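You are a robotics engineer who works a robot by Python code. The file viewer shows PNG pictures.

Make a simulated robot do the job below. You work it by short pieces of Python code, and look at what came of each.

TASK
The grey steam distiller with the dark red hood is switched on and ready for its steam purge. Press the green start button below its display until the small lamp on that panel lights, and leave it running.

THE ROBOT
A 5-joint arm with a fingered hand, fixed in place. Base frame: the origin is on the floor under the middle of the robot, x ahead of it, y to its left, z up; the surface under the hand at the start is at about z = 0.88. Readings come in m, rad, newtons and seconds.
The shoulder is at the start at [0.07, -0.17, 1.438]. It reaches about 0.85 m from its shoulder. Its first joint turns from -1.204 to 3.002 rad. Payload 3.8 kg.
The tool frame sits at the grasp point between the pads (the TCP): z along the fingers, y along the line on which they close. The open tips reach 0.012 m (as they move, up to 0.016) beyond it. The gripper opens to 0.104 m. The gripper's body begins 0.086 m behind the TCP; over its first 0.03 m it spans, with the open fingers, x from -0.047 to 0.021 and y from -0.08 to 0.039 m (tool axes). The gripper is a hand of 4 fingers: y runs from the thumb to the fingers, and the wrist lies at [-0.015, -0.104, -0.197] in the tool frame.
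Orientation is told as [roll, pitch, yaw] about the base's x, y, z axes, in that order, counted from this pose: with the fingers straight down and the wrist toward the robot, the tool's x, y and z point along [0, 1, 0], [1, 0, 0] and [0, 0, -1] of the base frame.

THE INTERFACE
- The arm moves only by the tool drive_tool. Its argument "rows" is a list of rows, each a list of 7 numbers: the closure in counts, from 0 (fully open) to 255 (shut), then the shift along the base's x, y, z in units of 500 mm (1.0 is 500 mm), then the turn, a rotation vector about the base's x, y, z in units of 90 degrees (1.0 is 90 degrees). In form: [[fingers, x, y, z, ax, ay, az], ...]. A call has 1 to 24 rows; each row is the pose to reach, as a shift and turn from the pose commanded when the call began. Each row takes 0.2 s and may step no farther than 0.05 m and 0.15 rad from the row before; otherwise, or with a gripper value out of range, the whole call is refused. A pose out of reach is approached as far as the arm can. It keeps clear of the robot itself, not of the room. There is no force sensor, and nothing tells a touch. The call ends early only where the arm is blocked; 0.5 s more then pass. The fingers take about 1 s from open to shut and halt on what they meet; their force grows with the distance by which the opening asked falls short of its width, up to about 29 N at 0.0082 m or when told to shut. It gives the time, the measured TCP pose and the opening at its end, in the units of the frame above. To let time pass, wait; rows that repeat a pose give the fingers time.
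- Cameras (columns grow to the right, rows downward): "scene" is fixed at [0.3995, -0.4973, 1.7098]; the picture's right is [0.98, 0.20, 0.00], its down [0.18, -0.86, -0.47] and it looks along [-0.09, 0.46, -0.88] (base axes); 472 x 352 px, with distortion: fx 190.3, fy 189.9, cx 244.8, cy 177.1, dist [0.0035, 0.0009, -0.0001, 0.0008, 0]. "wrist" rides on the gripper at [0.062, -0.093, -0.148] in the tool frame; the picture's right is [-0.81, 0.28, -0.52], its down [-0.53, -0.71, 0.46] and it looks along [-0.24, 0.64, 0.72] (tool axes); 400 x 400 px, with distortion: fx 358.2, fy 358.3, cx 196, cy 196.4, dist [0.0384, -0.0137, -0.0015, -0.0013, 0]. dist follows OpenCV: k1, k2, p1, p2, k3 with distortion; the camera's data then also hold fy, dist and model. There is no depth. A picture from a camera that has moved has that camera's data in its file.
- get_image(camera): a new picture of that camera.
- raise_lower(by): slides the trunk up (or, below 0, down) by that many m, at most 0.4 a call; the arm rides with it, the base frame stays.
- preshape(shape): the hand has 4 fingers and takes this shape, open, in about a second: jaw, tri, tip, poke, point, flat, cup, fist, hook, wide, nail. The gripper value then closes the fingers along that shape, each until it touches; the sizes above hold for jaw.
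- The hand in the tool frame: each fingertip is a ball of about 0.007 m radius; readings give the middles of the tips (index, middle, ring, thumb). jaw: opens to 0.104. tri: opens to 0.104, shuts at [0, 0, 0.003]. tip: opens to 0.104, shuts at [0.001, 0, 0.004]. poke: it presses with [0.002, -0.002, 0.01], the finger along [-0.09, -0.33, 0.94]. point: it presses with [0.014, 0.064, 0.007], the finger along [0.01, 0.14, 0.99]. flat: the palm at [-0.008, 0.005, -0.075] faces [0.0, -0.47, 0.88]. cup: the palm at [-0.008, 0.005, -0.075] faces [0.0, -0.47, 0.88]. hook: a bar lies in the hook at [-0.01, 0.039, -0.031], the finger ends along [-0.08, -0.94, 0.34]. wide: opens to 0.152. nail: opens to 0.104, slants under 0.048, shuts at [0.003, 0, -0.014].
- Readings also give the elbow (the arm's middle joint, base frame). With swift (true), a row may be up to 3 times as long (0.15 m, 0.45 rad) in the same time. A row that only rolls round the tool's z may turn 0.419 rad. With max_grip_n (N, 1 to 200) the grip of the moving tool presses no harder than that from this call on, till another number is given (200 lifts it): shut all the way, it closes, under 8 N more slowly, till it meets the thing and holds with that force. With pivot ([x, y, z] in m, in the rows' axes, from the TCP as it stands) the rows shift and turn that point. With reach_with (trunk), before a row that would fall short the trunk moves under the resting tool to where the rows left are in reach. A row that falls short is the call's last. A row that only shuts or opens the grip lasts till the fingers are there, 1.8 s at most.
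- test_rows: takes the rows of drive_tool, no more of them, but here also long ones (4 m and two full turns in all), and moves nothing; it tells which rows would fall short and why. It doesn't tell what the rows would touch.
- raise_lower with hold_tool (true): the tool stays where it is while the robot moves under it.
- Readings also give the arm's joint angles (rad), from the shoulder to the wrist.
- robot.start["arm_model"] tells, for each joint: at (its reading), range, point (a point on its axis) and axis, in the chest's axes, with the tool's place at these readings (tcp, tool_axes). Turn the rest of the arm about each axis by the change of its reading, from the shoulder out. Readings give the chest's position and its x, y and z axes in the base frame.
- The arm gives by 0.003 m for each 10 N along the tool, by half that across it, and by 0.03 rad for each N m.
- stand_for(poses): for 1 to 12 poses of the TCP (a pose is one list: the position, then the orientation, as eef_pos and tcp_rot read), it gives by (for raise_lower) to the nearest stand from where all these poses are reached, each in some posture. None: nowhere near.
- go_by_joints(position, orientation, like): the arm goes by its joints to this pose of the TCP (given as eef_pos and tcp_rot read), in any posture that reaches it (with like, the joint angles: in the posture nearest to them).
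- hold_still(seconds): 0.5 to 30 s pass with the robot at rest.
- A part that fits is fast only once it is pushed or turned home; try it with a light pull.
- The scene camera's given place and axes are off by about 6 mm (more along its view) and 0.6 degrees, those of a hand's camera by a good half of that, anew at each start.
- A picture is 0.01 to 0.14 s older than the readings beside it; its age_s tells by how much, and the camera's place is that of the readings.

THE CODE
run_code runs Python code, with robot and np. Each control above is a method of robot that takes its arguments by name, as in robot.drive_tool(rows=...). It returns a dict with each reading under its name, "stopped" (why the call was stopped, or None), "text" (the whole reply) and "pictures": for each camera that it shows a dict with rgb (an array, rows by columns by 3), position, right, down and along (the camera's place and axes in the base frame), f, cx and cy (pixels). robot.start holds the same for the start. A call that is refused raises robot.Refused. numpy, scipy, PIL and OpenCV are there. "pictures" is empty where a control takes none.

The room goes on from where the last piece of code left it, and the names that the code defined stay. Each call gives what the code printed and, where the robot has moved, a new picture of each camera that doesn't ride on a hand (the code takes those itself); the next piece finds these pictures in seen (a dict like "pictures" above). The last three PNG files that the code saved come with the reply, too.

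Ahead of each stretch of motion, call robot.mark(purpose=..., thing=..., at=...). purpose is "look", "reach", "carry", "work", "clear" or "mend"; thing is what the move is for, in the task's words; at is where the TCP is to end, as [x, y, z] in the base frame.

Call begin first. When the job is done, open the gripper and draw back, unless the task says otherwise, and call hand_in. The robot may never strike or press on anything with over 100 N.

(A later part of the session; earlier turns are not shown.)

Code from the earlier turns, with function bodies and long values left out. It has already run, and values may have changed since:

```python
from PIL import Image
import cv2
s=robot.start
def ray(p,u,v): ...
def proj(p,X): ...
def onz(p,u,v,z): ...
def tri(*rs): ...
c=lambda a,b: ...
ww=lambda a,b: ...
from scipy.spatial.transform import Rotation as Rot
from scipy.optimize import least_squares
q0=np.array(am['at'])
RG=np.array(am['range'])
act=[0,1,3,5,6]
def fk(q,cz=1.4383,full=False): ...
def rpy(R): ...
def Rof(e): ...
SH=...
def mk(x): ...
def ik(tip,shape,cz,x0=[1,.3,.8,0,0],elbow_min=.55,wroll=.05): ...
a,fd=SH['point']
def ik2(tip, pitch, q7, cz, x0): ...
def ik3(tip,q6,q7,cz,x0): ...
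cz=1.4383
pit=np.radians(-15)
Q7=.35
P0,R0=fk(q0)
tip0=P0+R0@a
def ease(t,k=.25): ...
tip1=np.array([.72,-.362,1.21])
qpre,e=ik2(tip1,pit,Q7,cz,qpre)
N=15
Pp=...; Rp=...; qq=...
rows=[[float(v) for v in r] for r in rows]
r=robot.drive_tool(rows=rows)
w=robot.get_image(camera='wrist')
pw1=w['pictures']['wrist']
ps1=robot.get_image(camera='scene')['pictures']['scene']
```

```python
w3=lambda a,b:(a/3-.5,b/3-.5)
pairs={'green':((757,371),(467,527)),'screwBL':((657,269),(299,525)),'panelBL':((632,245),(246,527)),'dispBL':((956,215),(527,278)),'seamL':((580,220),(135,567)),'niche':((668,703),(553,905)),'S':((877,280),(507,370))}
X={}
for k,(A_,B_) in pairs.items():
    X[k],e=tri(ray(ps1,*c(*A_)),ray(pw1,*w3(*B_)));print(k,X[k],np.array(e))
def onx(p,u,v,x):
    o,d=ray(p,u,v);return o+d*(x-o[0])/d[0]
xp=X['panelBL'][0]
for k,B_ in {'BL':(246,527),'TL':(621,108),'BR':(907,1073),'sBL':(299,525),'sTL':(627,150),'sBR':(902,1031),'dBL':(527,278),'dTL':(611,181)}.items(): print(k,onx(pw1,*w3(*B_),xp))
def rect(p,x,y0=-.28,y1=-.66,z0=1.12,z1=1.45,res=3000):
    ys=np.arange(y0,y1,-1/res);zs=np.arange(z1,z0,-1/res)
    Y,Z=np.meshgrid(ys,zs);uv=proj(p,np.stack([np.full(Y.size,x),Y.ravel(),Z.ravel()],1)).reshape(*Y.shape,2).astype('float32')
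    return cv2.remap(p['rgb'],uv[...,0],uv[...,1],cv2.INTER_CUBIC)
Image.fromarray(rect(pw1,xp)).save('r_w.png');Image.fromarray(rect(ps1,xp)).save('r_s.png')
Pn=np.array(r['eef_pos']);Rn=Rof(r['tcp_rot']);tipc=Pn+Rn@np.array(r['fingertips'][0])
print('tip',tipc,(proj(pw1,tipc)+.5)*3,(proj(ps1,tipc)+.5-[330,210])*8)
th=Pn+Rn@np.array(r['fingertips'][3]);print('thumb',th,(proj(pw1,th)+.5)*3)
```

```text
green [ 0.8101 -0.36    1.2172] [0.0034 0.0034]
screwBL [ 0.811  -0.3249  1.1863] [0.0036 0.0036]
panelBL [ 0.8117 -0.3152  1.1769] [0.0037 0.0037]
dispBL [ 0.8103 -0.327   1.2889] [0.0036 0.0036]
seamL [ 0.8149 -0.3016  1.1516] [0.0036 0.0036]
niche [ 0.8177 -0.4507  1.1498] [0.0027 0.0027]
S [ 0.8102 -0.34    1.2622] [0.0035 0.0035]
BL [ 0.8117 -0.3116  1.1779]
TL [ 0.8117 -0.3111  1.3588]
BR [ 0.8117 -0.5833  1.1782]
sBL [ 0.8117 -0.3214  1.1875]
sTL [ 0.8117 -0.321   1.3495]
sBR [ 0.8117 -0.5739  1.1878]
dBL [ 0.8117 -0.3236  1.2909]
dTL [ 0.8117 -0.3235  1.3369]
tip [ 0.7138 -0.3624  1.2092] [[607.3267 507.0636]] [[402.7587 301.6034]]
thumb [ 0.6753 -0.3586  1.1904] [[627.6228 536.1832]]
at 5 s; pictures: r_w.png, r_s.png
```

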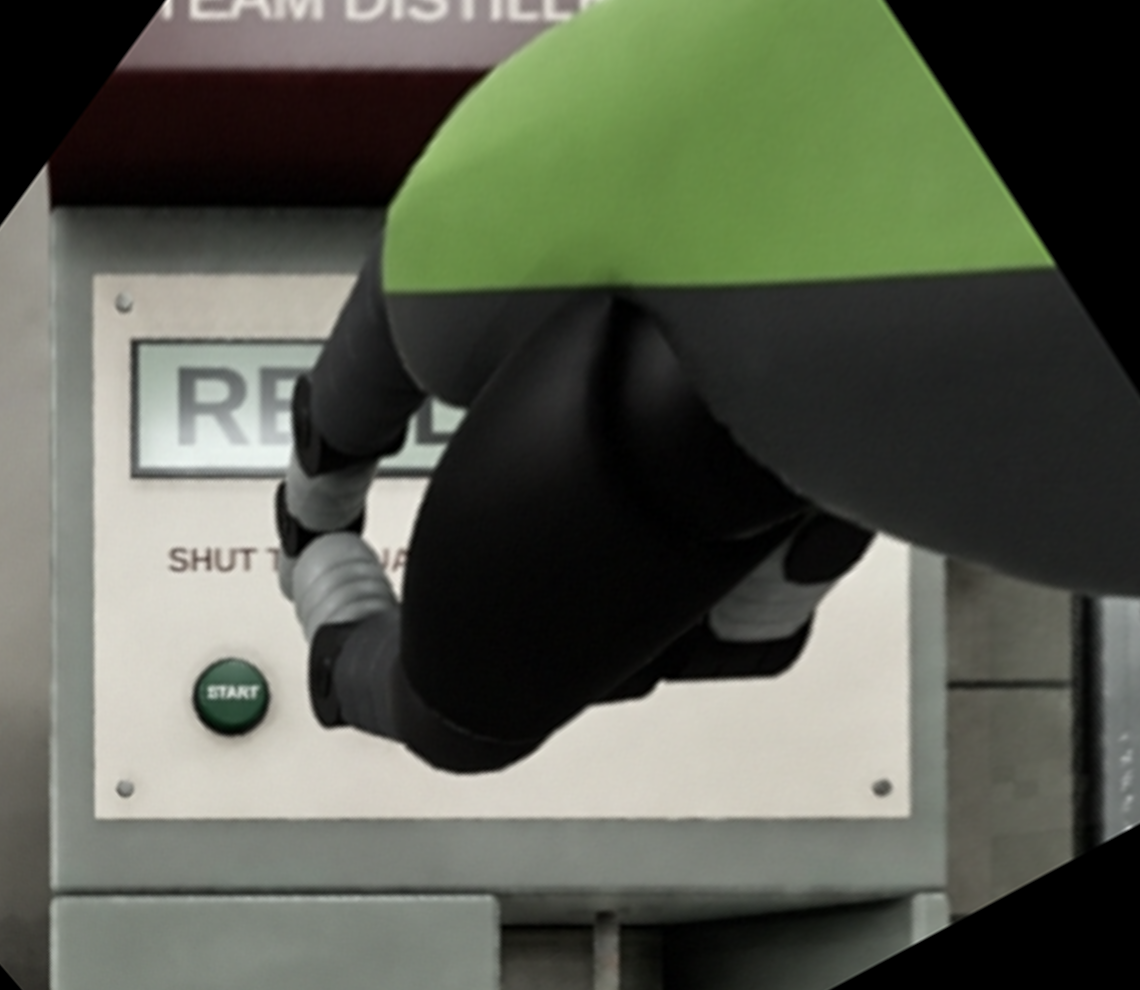

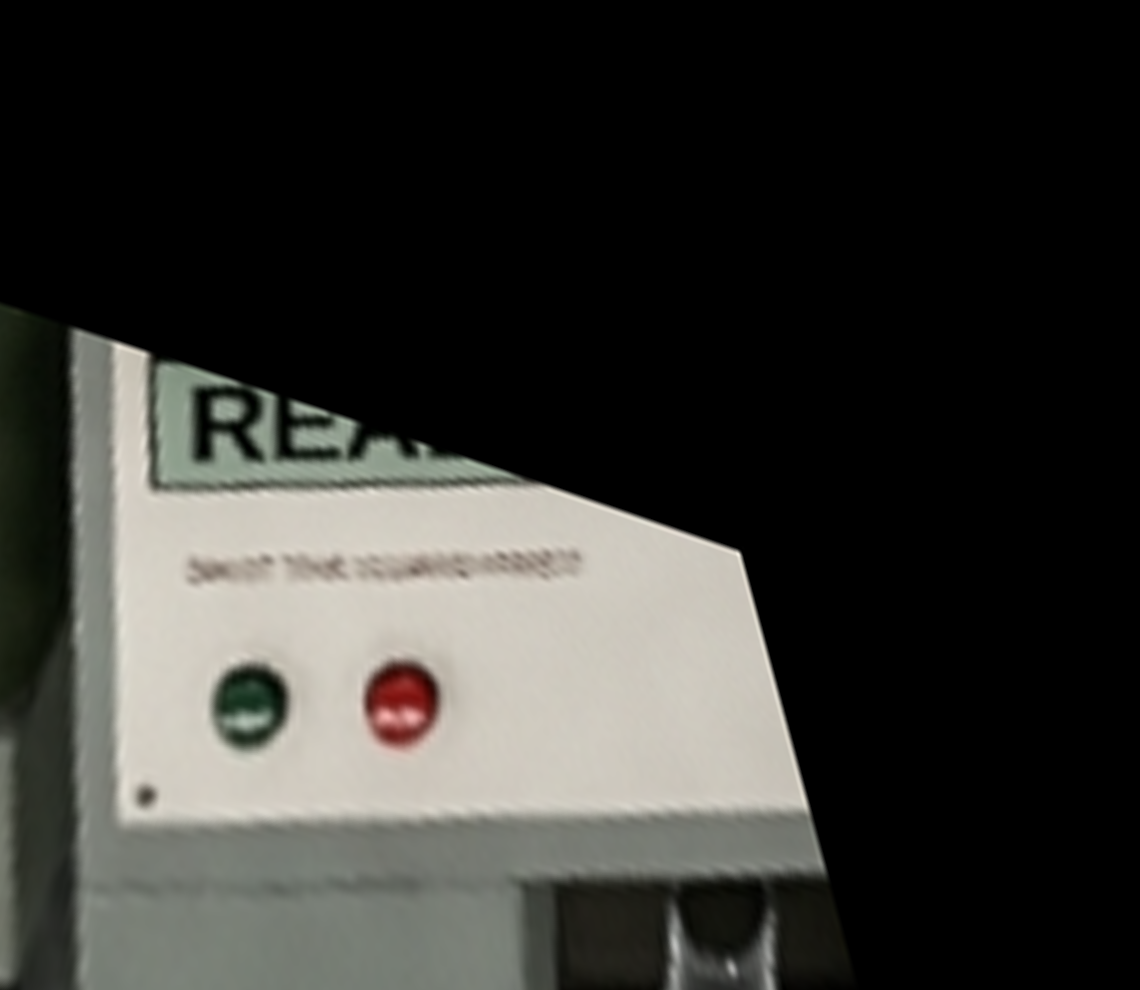

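```python
a=np.array(r['fingertips'][0])
qcmd=qq.copy()
def path(qs,tips,grip=0):
    Ps,Rs=fk(qs,cz);out=[];q=qs.copy()
    for t in tips:
        q,e=ik2(np.array(t),pit,Q7,cz,q);assert e<1e-3
        P,R=fk(q,cz)
        out.append([grip,*map(float,(P-Ps)/.5),*map(float,Rot.from_matrix(R@Rs.T).as_rotvec()/(np.pi/2))])
    return out,q
def tipof(r): return np.array(r['eef_pos'])+Rof(r['tcp_rot'])@np.array(r['fingertips'][0])
Pm,Rm=fk(qcmd,cz);tm=Pm+Rm@a;off=tipof(r)-tm;print('model tip',tm,'offset',off)
goal=np.array([.785,-.360,1.216])-off
rows2,q2=path(qcmd,[tm+(goal-tm)*u for u in [.12,.38,.66,.89,1]])
robot.mark(purpose='reach',thing='green start button',at=[float(v) for v in fk(q2,cz)[0]])
r2=robot.drive_tool(rows=rows2);print(r2['text']);qcmd=q2
print('tip',tipof(r2))
pw2=robot.get_image(camera='wrist')['pictures']['wrist']
Image.fromarray(pw2['rgb']).resize((1200,1200),Image.LANCZOS).save('wrist.png')
ps2=robot.get_image(camera='scene')['pictures']['scene']
Image.fromarray(ps2['rgb'][230:290,385:445]).resize((1200,1200),Image.LANCZOS).save('crop.png')
print((proj(pw2,tipof(r2))+.5)*3,(proj(ps2,tipof(r2))+.5-[385,230])*20)
```

```text
model tip [ 0.7133 -0.3617  1.2107] offset [ 0.0005 -0.0007 -0.0015]
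t: 6.5
eef_pos: [0.7586, -0.3683, 1.1605]
tcp_rot: [0.075, -1.166, -0.18]
finger_gap: 0.0961
shape: point
fingertips: [[0.0138, 0.062, 0.0006], [-0.0107, -0.0068, -0.0567], [-0.0251, -0.01, -0.0631], [0.0176, 0.0298, -0.0276]]
joint angles: [0.552, 0.361, 0.0, 0.939, 0.0, 0.302, 0.346]
elbow: [0.2615, -0.2921, 1.1855]
joints allow a turn about the tool's z of: [0.0, 0.0]
trunk travel left (down, up): [-0.89, 0.05]
chest position: [-0.0, 0.0002, 1.4383]
chest axes: [[1.0, 0.0, -0.0002], [0.0, 1.0, 0.0001], [0.0002, -0.0001, 1.0]]
tip [ 0.7847 -0.359   1.2177]
[[614.1479 504.155 ]] [[567.6704 442.5772]]
at 6 s; pictures: scene, wrist.png, crop.png
```

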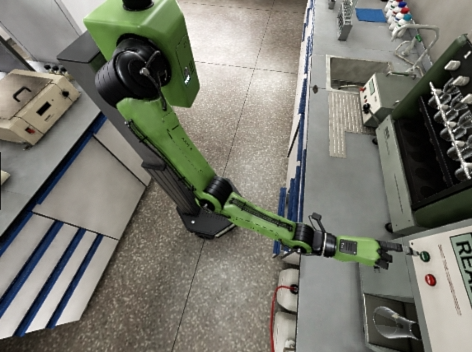

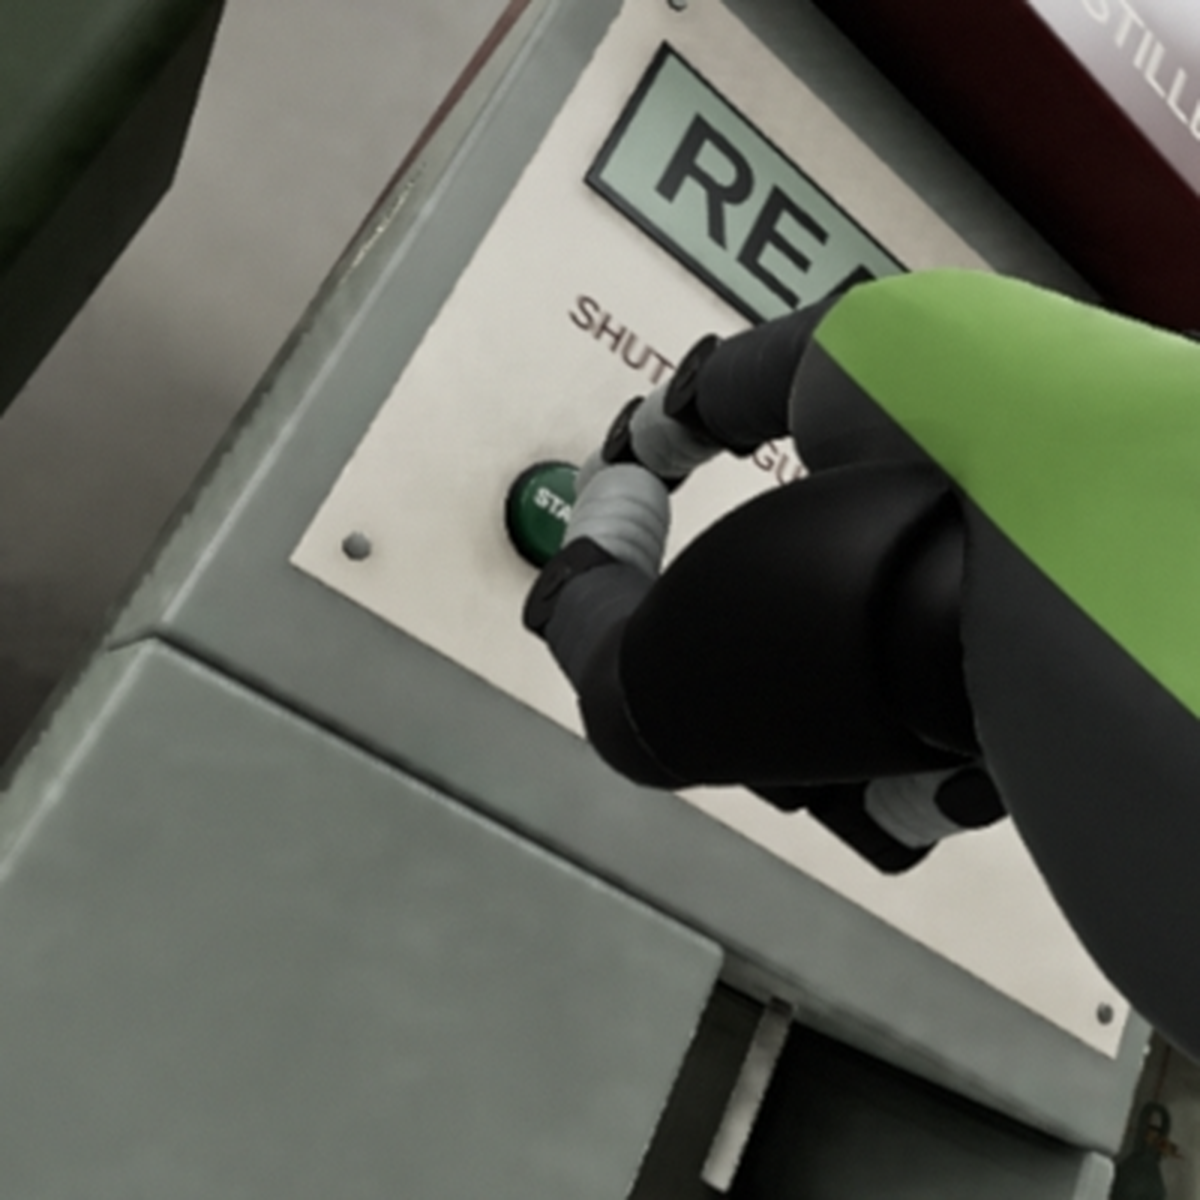

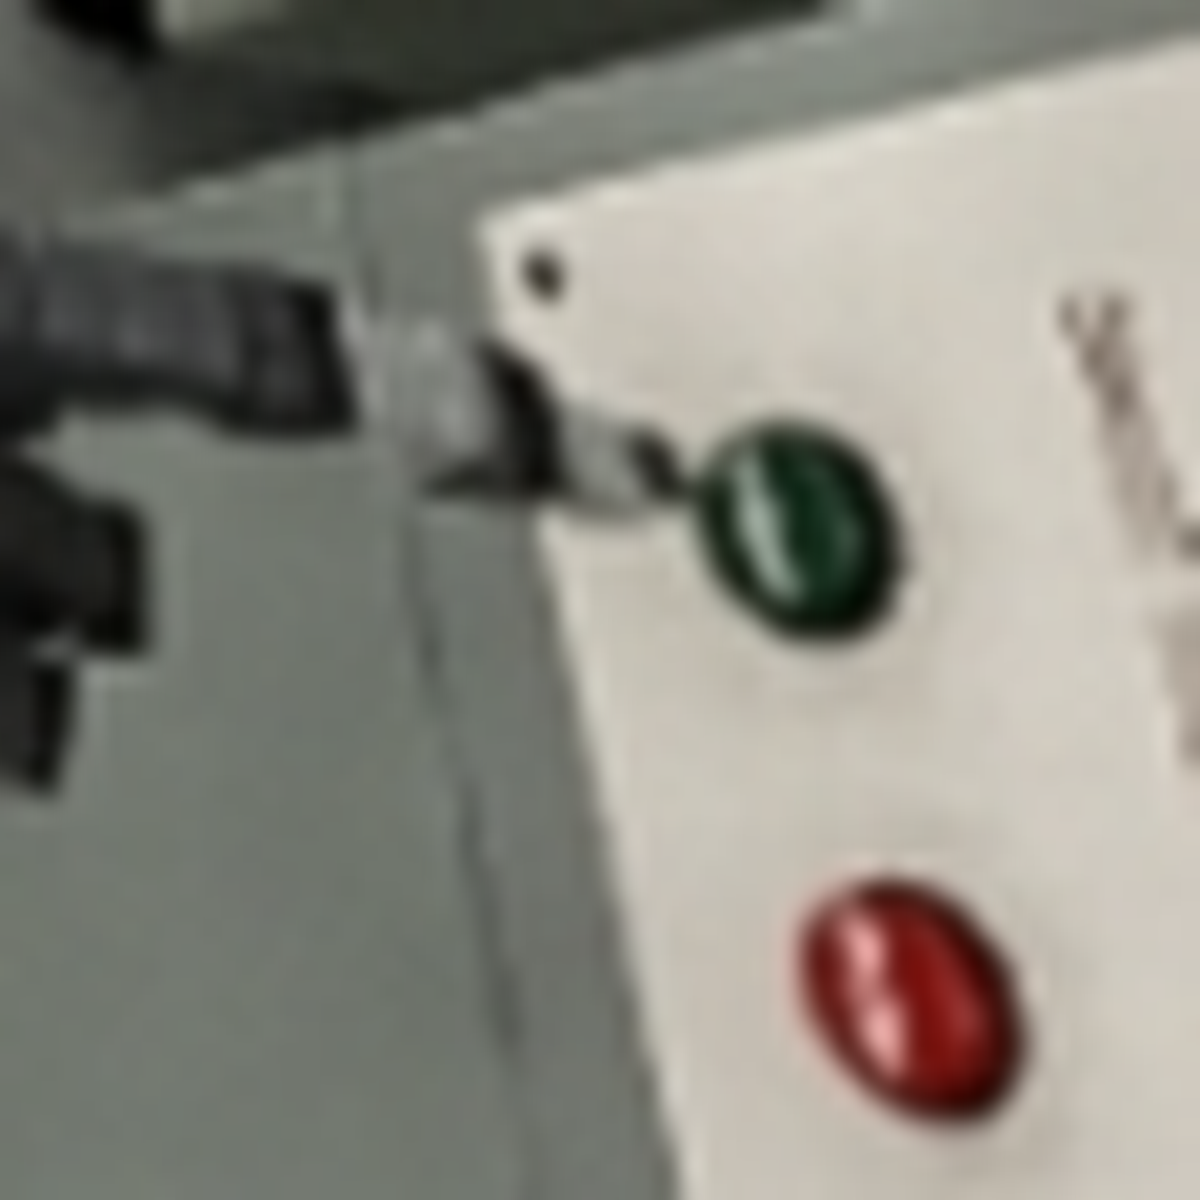

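```python
c2=lambda a,b:(385+a/20-.5,230+b/20-.5)
tt,e=tri(ray(ps2,*c2(632,472)),ray(pw2,*w3(611,490)));print('tip',tt,np.array(e))
bb,e=tri(ray(ps2,*c2(790,532)),ray(pw2,*w3(567,512)));print('btn',bb,np.array(e),'rel',bb-tt)
for k,(A_,B_,C_) in {'screw':((299,525),(356,546),(543,274)),'BL':((246,527),(290,560),(478,215)),'dBL':((527,278),(584,180),None),'dTL':((611,181),(665,40),None),'sBR':((902,1031),(1105,1014),None),'S of start':((450,511),(541,497),None)}.items():
    print(k,tri(ray(pw1,*w3(*A_)),ray(pw2,*w3(*B_))), tri(ray(pw2,*w3(*B_)),ray(ps2,*c2(*C_))) if C_ else '')
Image.fromarray(rect(pw2,.811,y0=-.30,y1=-.42,z0=1.16,z1=1.28,res=8000)).save('r_w.png')
Image.fromarray(rect(pw1,.811,y0=-.30,y1=-.42,z0=1.16,z1=1.28,res=8000)).save('r_w1.png')
Image.fromarray(rect(ps2,.811,y0=-.30,y1=-.42,z0=1.16,z1=1.28,res=8000)).save('r_s.png')
```

```text
tip [ 0.7893 -0.3603  1.2214] [0.0017 0.0017]
btn [ 0.8086 -0.3617  1.2189] [0.0029 0.0029] rel [ 0.0193 -0.0013 -0.0025]
screw (array([ 0.8009, -0.3211,  1.1852]), [np.float64(0.00018162741746857532), np.float64(0.000181627417468762)]) (array([ 0.811 , -0.3257,  1.1868]), [np.float64(0.003139540271011837), np.float64(0.003139540271011824)])
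BL (array([ 0.8002, -0.3117,  1.1758]), [np.float64(0.0001930204573024052), np.float64(0.00019302045730231328)]) (array([ 0.8115, -0.3162,  1.1772]), [np.float64(0.0033027099228861464), np.float64(0.0033027099228862575)])
dBL (array([ 0.8017, -0.3233,  1.285 ]), [np.float64(3.1126807241443246e-05), np.float64(3.112680724142248e-05)]) 
dTL (array([ 0.8027, -0.3233,  1.3303]), [np.float64(9.924030516989678e-05), np.float64(9.92403051698037e-05)]) 
sBR (array([ 0.8094, -0.572 ,  1.1878]), [np.float64(0.00048090577782998136), np.float64(0.0004809057778300338)]) 
S of start (array([ 0.7967, -0.3483,  1.2142]), [np.float64(0.000304677484839116), np.float64(0.0003046774848392665)])
at 6 s; pictures: r_w.png, r_w1.png, r_s.png
```

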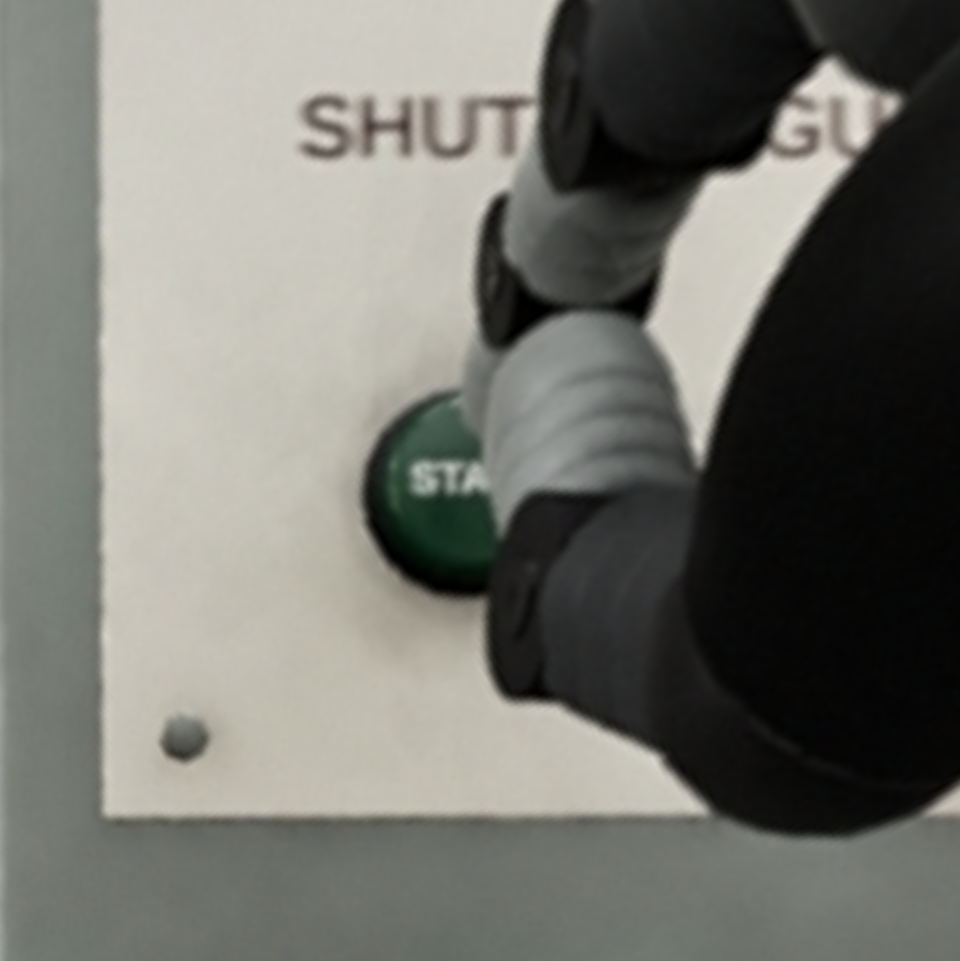

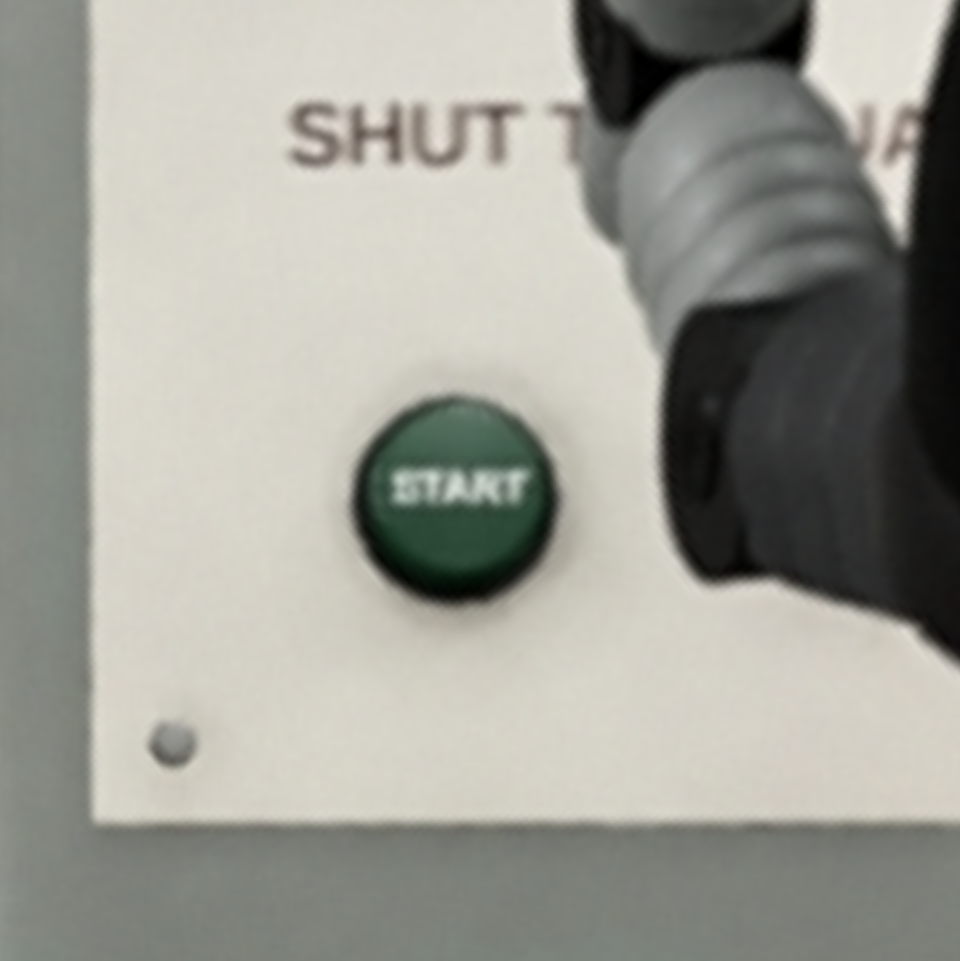

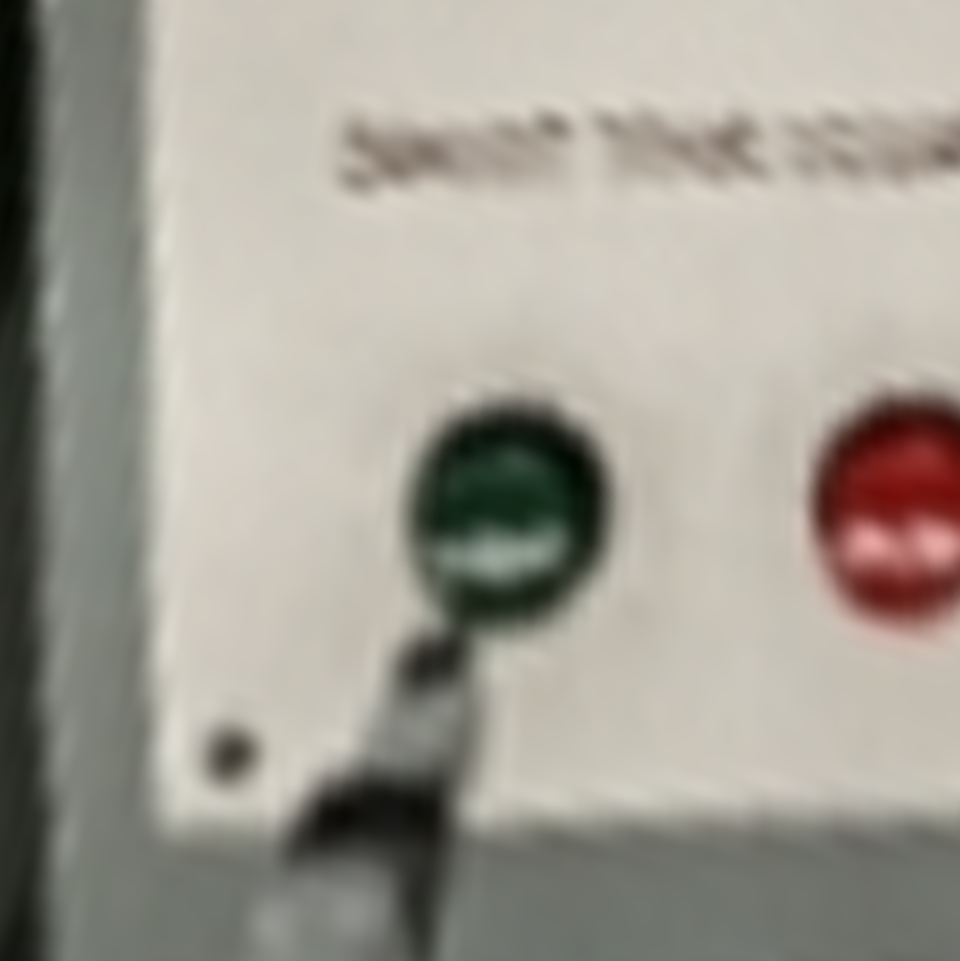

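```python
Pm,Rm=fk(qcmd,cz);tm=Pm+Rm@a
d=np.array([.015,-.0005,-.002])
rows3,q3=path(qcmd,[tm+d*[u,min(1,u*1.6),min(1,u*1.6)] for u in [.33,.62,.83,1]])
robot.mark(purpose='work',thing='green start button',at=[float(v) for v in fk(q3,cz)[0]])
r3=robot.drive_tool(rows=rows3);print(r3['text']);qcmd=q3
print('tip',tipof(r3),tipof(r3)-tipof(r2))
def look():
    pw=robot.get_image(camera='wrist')['pictures']['wrist']
    Image.fromarray(pw['rgb']).resize((1200,1200),Image.LANCZOS).save('wrist.png')
    ps=robot.get_image(camera='scene')['pictures']['scene']
    Image.fromarray(ps['rgb'][210:352,330:472]).resize((1136,1136),Image.LANCZOS).save('crop.png')
    return pw,ps
pw3,ps3=look()
```

```text
t: 7.7
eef_pos: [0.7742, -0.3665, 1.1579]
tcp_rot: [0.177, -1.167, -0.276]
finger_gap: 0.0961
shape: point
fingertips: [[0.0138, 0.062, 0.0006], [-0.0107, -0.0068, -0.0567], [-0.0251, -0.01, -0.0631], [0.0176, 0.0298, -0.0276]]
joint angles: [0.627, 0.339, 0.0, 0.805, 0.0, 0.37, 0.353]
elbow: [0.2804, -0.2824, 1.195]
joints allow a turn about the tool's z of: [0.0, 0.0]
trunk travel left (down, up): [-0.89, 0.05]
chest position: [-0.0007, 0.0001, 1.4383]
chest axes: [[1.0, -0.0001, 0.0003], [0.0001, 1.0, 0.0001], [-0.0003, -0.0001, 1.0]]
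tip [ 0.7997 -0.3595  1.2156] [ 0.015  -0.0005 -0.002 ]
at 8 s; pictures: scene, wrist.png, crop.png
```

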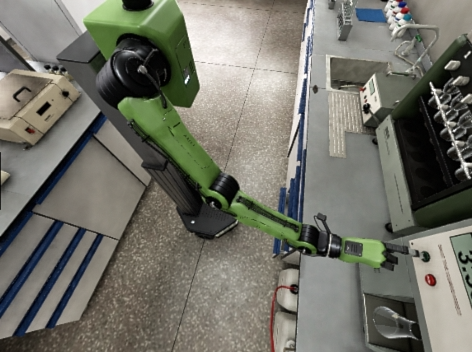

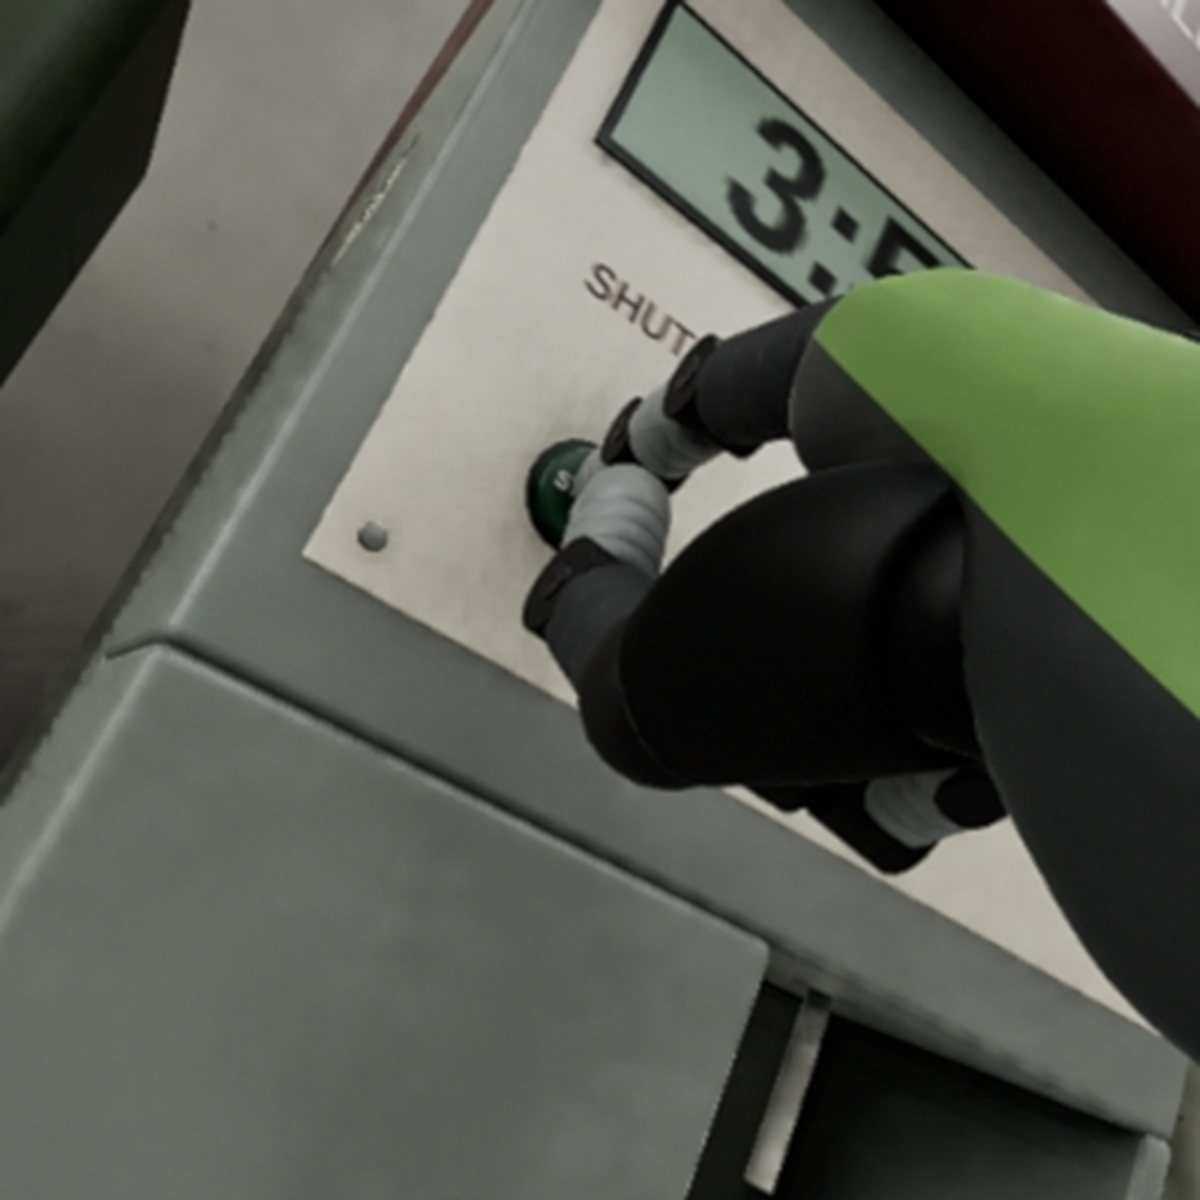

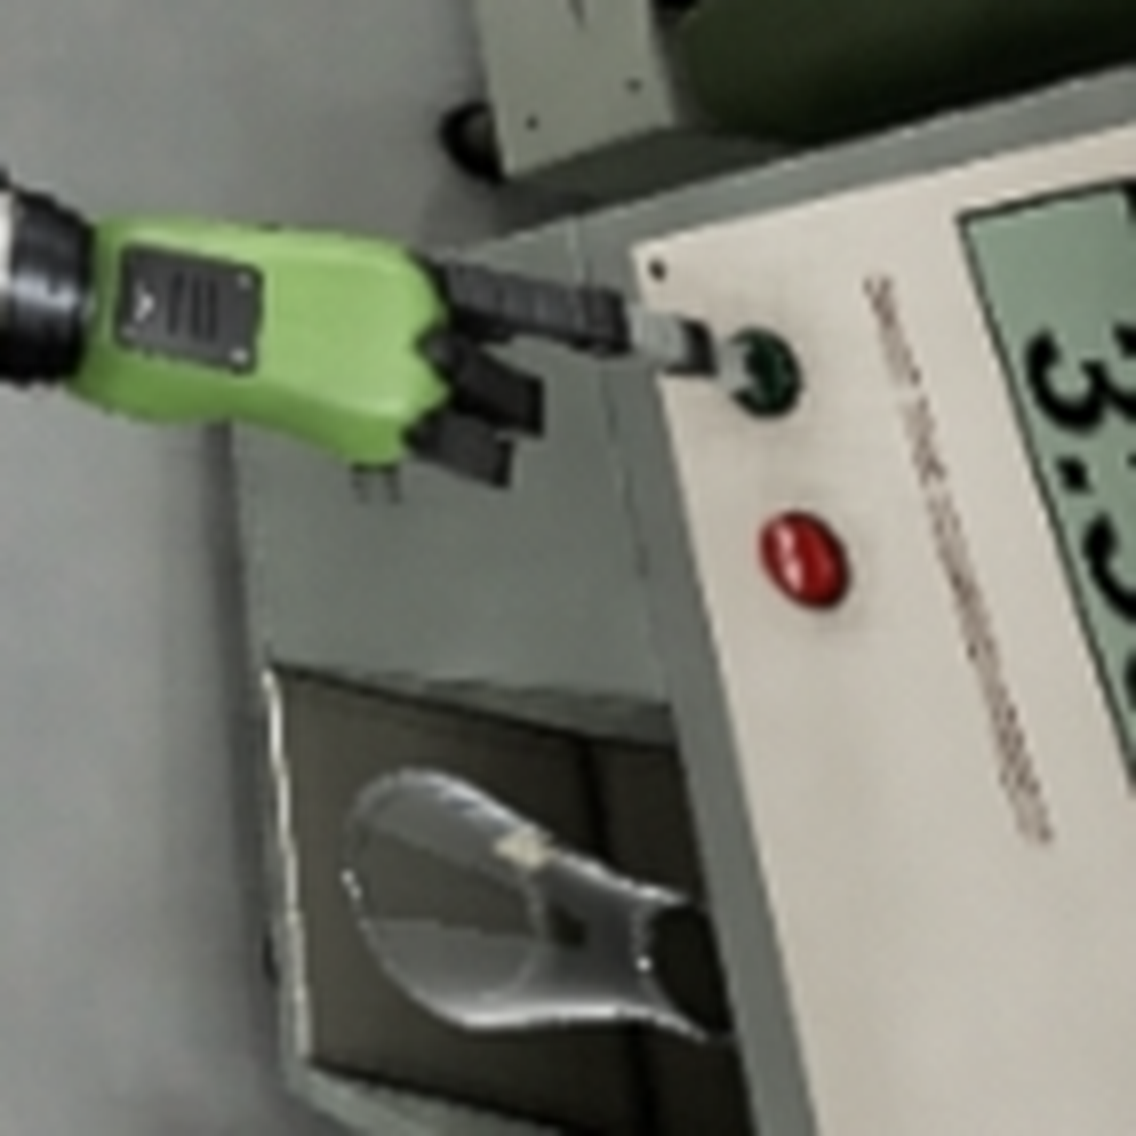

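```python
poly=np.array([(1200,335),(950,262),(850,280),(700,335),(610,405),(572,480),(520,610),(585,745),(660,792),(790,815),(890,880),(1010,830),(1110,990),(1200,1070)])/3
m=np.full((400,400),255,'uint8');cv2.fillPoly(m,[poly.astype(np.int32)],0);m[0]=m[-1]=0;m[:,0]=m[:,-1]=0
dt=cv2.distanceTransform(m,cv2.DIST_L2,5)
Pn=np.array(r3['eef_pos']);Rn=Rof(r3['tcp_rot'])
cp=Rn.T@(pw3['position']-Pn);cR=Rn.T@np.stack([pw3['right'],pw3['down'],pw3['along']],1)
def camat(q):
    P,R=fk(q,cz);M=R@cR;o=dict(pw3);o.update(position=P+R@cp,right=M[:,0],down=M[:,1],along=M[:,2]);return o
G=np.array([[.808,y,z] for y in np.linspace(-.46,-.575,4) for z in np.linspace(1.275,1.35,3)])
res=[]
for x in [.68,.64]:
 for y in [-.36,-.40,-.44,-.48,-.52]:
  for z in [1.15,1.22,1.28,1.34]:
   for q6 in [-.2,.1,.37,.7,1.]:
    for q7 in [-.4,0,.35,.8,1.2]:
      q=ik3(np.array([x,y,z]),q6,q7,cz,qcmd);P,R=fk(q,cz)
      if np.linalg.norm(P+R@a-[x,y,z])>1e-3 or (q[act]<RG[act,0]).any() or (q[act]>RG[act,1]).any():continue
      uv=proj(camat(q),G)
      if (uv<0).any() or (uv>399).any():continue
      mg=dt[uv[:,1].astype(int),uv[:,0].astype(int)].min()
      P3,R3=fk(qcmd,cz)
      if mg>3: res.append((np.linalg.norm(P-P3)+.2*Rot.from_matrix(R@R3.T).magnitude(),mg,x,y,z,q6,q7,q))
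res.sort(key=lambda t:t[0])
for t in res[:15]:print(np.round(t[:7],3),t[7][act])
```

```text
[ 0.267  4.2    0.64  -0.52   1.15   1.     0.8  ] [0.4815 0.6096 0.3976 1.     0.8   ]
[ 0.269  4.197  0.68  -0.48   1.34   0.7    0.8  ] [0.4765 0.7229 0.943  0.7    0.8   ]
[ 0.272  7.797  0.68  -0.52   1.22   0.1    1.2  ] [0.2309 0.7779 1.2216 0.1    1.2   ]
[ 0.276 19.378  0.68  -0.44   1.15   0.7    1.2  ] [0.3683 0.5011 0.7679 0.7    1.2   ]
[ 0.276  5.     0.68  -0.4    1.34   1.     0.8  ] [0.585  0.5242 0.7807 1.     0.8   ]
[ 0.278 16.394  0.68  -0.4    1.15   0.7    1.2  ] [0.3389 0.4473 0.8374 0.7    1.2   ]
[ 0.28  12.794  0.68  -0.44   1.34   1.     0.8  ] [0.6114 0.5807 0.7079 1.     0.8   ]
[ 0.284  4.2    0.64  -0.4    1.34   0.37   0.8  ] [0.1501 0.9353 1.4807 0.37   0.8   ]
[ 0.286  7.194  0.68  -0.52   1.34   0.7    0.8  ] [0.514  0.7571 0.8558 0.7    0.8   ]
[ 0.286 10.     0.68  -0.48   1.15   0.7    1.2  ] [0.4085 0.5453 0.6834 0.7    1.2   ]
[ 0.286 10.591  0.68  -0.44   1.15   1.     1.2  ] [0.5438 0.4444 0.4008 1.     1.2   ]
[ 0.288  6.     0.68  -0.4    1.15   1.     1.2  ] [0.5006 0.3955 0.4897 1.     1.2   ]
[ 0.291 14.788  0.68  -0.48   1.34   1.     0.8  ] [0.6489 0.6257 0.6199 1.     0.8   ]
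[ 0.295  8.     0.68  -0.36   1.15   0.7    1.2  ] [0.3178 0.3842 0.8939 0.7    1.2   ]
[ 0.295  7.394  0.64  -0.4    1.15   0.37   1.2  ] [0.0752 0.6029 1.2682 0.37   1.2   ]
at 8 s; pictures: none, as the robot has not moved
```

```python
Ps,Rs=fk(qcmd,cz);tm=Ps+Rs@a
end=np.array([.68,-.405,1.17]);N=11;rows4=[];q=qcmd.copy();Pp,Rp=Ps,Rs
for i in range(1,N+1):
    t=i/N;ux=1-(1-ease(t,.15))**1.5;u=ease(max(0,(t-.18)/.82))
    q=ik3(tm+(end-tm)*[ux,u,u],qcmd[5]+(.7-qcmd[5])*u,qcmd[6]+(1.2-qcmd[6])*u,cz,q)
    P,R=fk(q,cz)
    rows4.append([0,*map(float,(P-Ps)/.5),*map(float,Rot.from_matrix(R@Rs.T).as_rotvec()/(np.pi/2))])
    print(P+R@a,round(np.linalg.norm(P-Pp),3),round(Rot.from_matrix(R@Rp.T).magnitude(),3));Pp,Rp=P,R
tr=robot.test_rows(rows=rows4)['text'];print(tr)
assert 'every row is in reach' in tr
robot.mark(purpose='clear',thing='green start button',at=[float(v) for v in P])
r4=robot.drive_tool(rows=rows4);print(r4['text']);qcmd=q
pw4,ps4=look()
Image.fromarray(rect(pw4,.808)).save('r_w.png')
```

```text
[ 0.7938 -0.3598  1.2155] 0.005 0.014
[ 0.7777 -0.3598  1.2155] 0.015 0.038
[ 0.7604 -0.3614  1.214 ] 0.017 0.026
[ 0.7442 -0.3659  1.2094] 0.016 0.063
[ 0.7292 -0.3725  1.2028] 0.016 0.105
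[ 0.7157 -0.3791  1.196 ] 0.015 0.11
[ 0.7037 -0.3858  1.1893] 0.013 0.114
[ 0.6934 -0.3925  1.1826] 0.012 0.118
[ 0.6853 -0.3991  1.176 ] 0.01 0.121
[ 0.6807 -0.4035  1.1715] 0.006 0.084
[ 0.68  -0.405  1.17 ] 0.001 0.029
every row is in reach
fingertips at the last pose, as now bent (base frame): [[0.68, -0.405, 1.17], [0.608, -0.409, 1.111], [0.605, -0.421, 1.1], [0.642, -0.396, 1.152]]
t: 10.3
eef_pos: [0.6588, -0.3819, 1.1125]
tcp_rot: [1.324, -0.862, -0.964]
finger_gap: 0.0961
shape: point
fingertips: [[0.0138, 0.062, 0.0006], [-0.0107, -0.0068, -0.0567], [-0.0251, -0.01, -0.0631], [0.0176, 0.0298, -0.0276]]
joint angles: [0.339, 0.471, 0.0, 0.873, 0.0, 0.696, 1.203]
elbow: [0.1986, -0.3233, 1.1646]
joints allow a turn about the tool's z of: [0.0, 0.0]
trunk travel left (down, up): [-0.89, 0.05]
chest position: [-0.0004, -0.0001, 1.4383]
chest axes: [[1.0, 0.0, 0.0001], [0.0, 1.0, 0.0003], [-0.0001, -0.0003, 1.0]]
at 10 s; pictures: scene, wrist.png, crop.png, r_w.png
```

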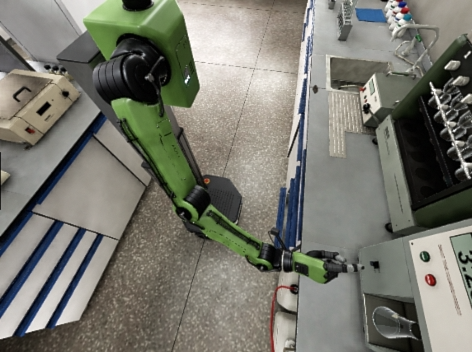

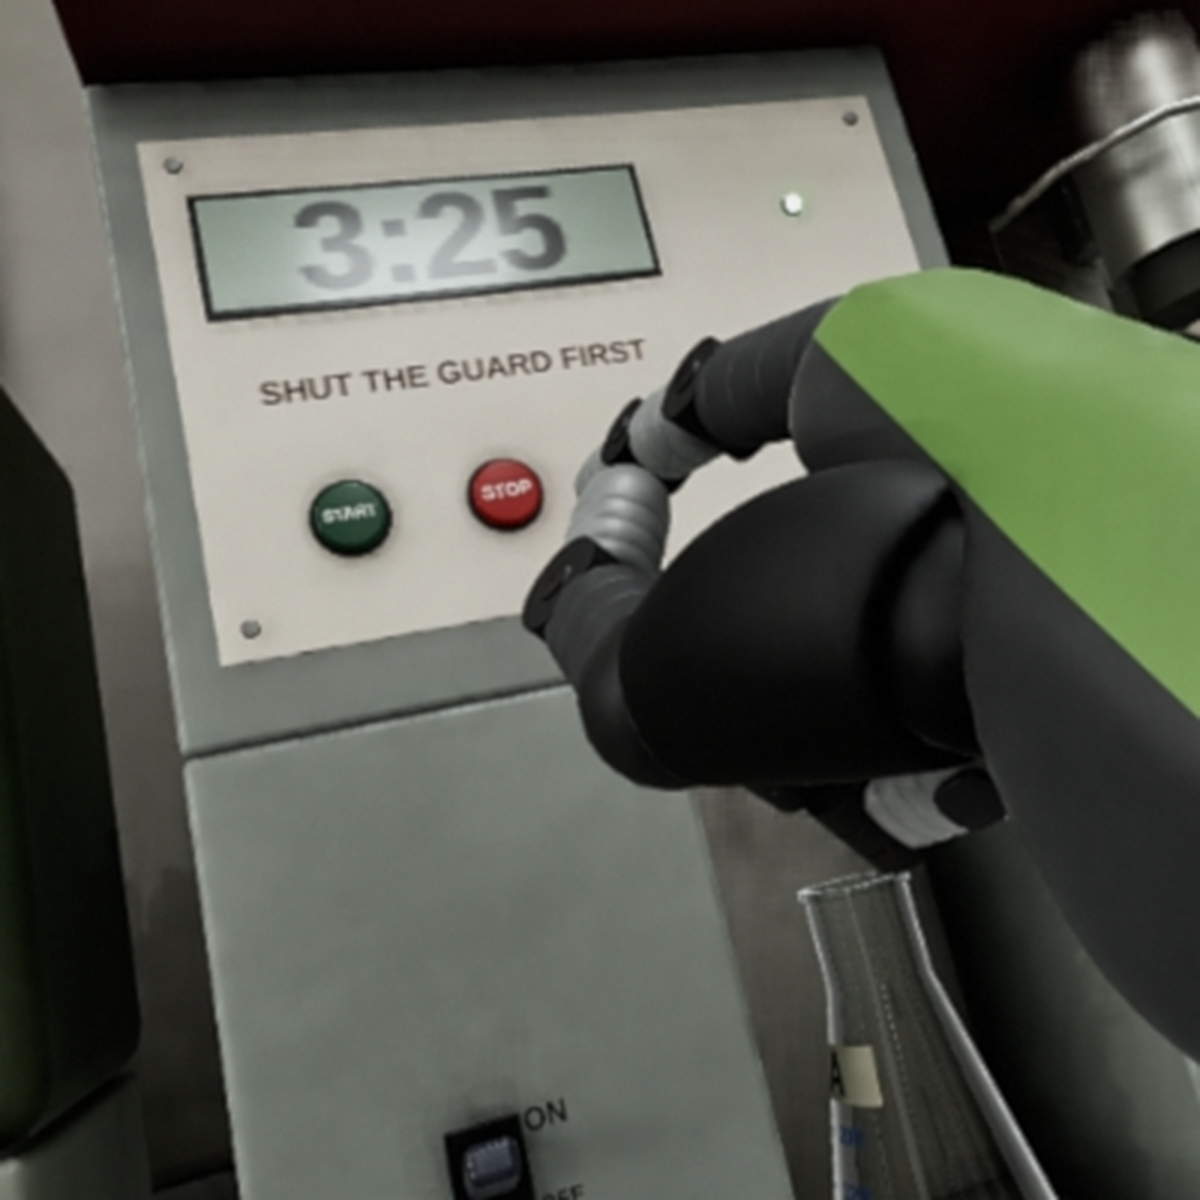

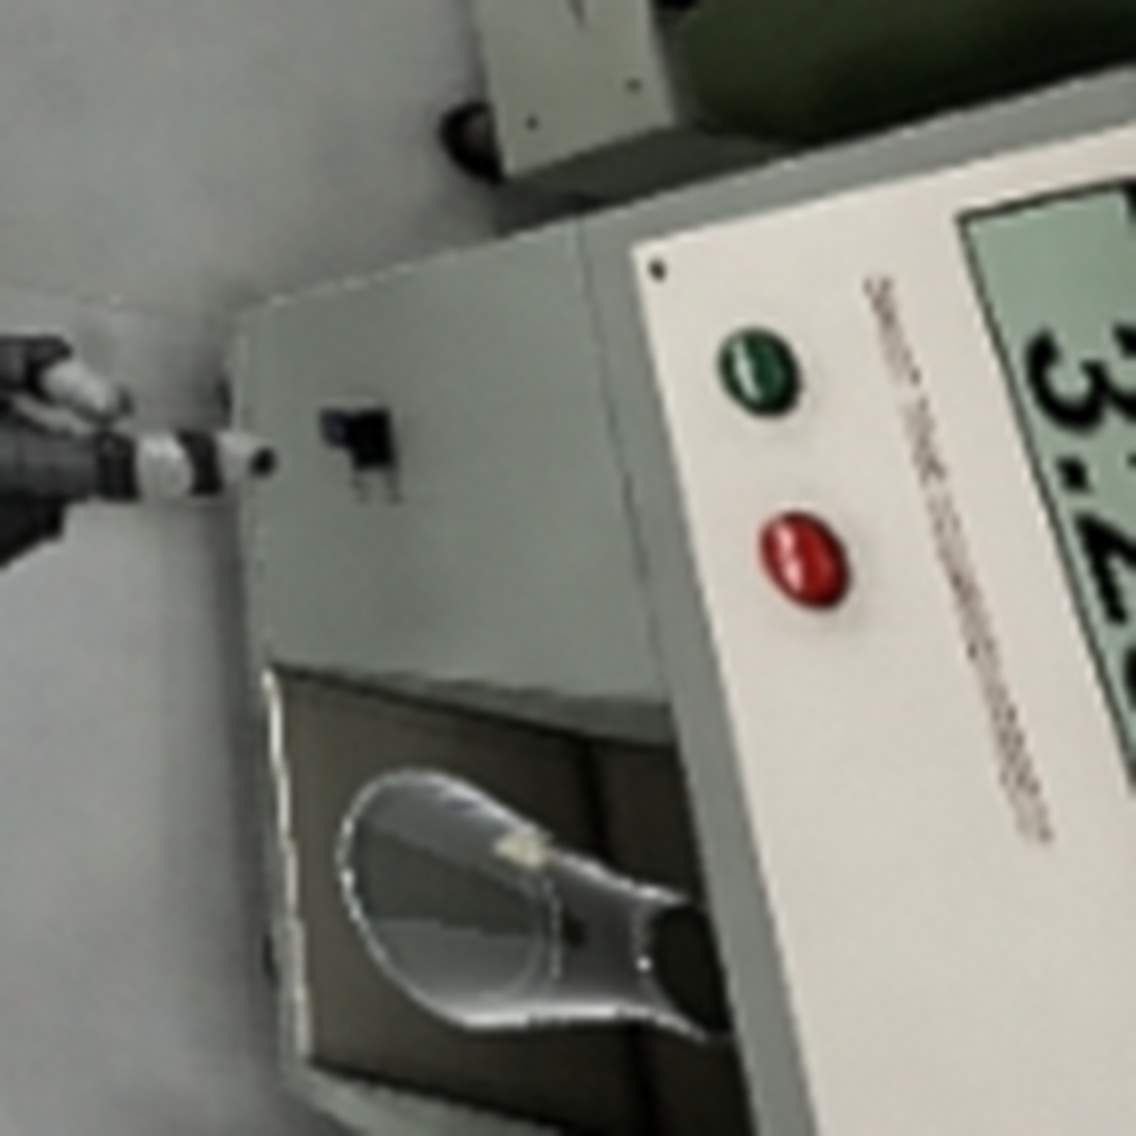

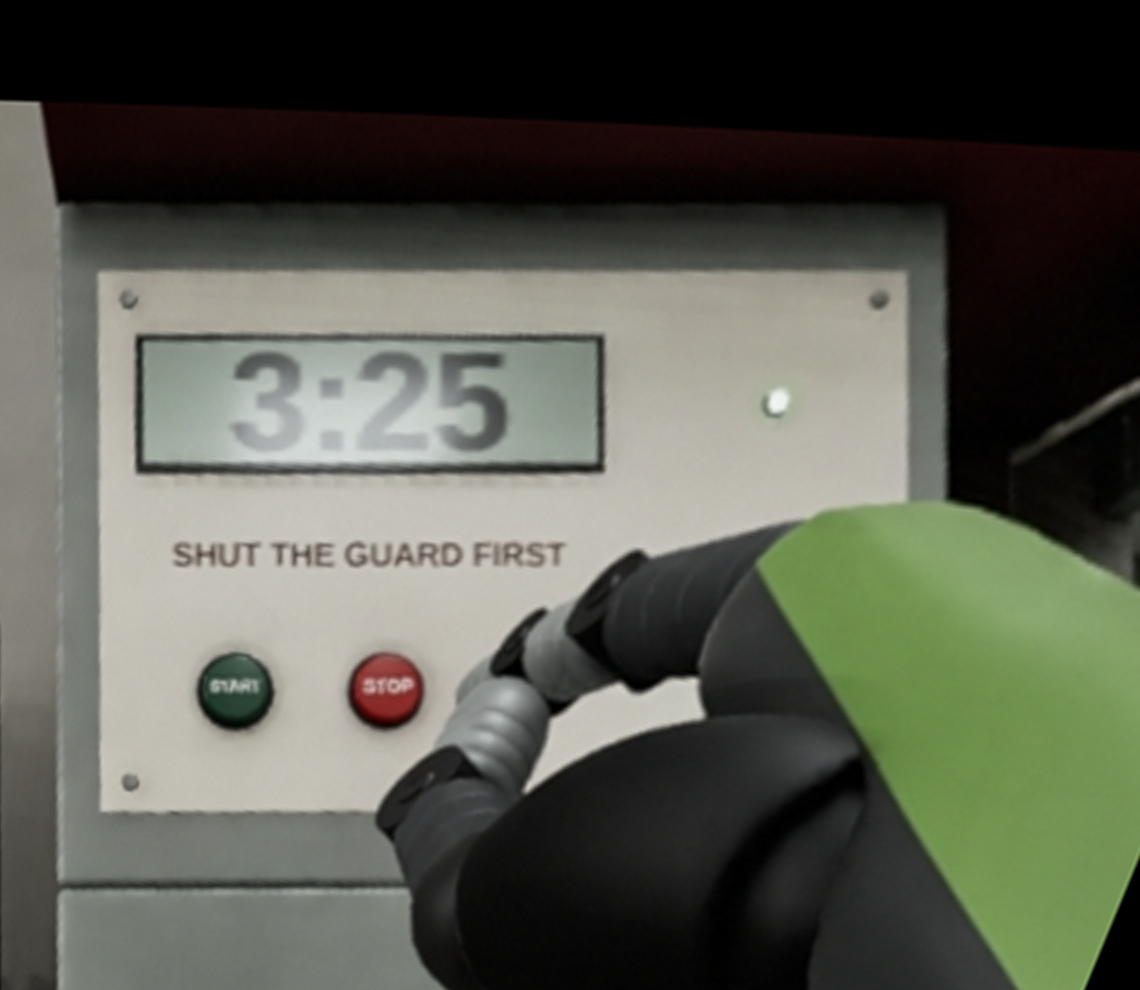

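Request:
hand_in()

```text
Handed in.
```

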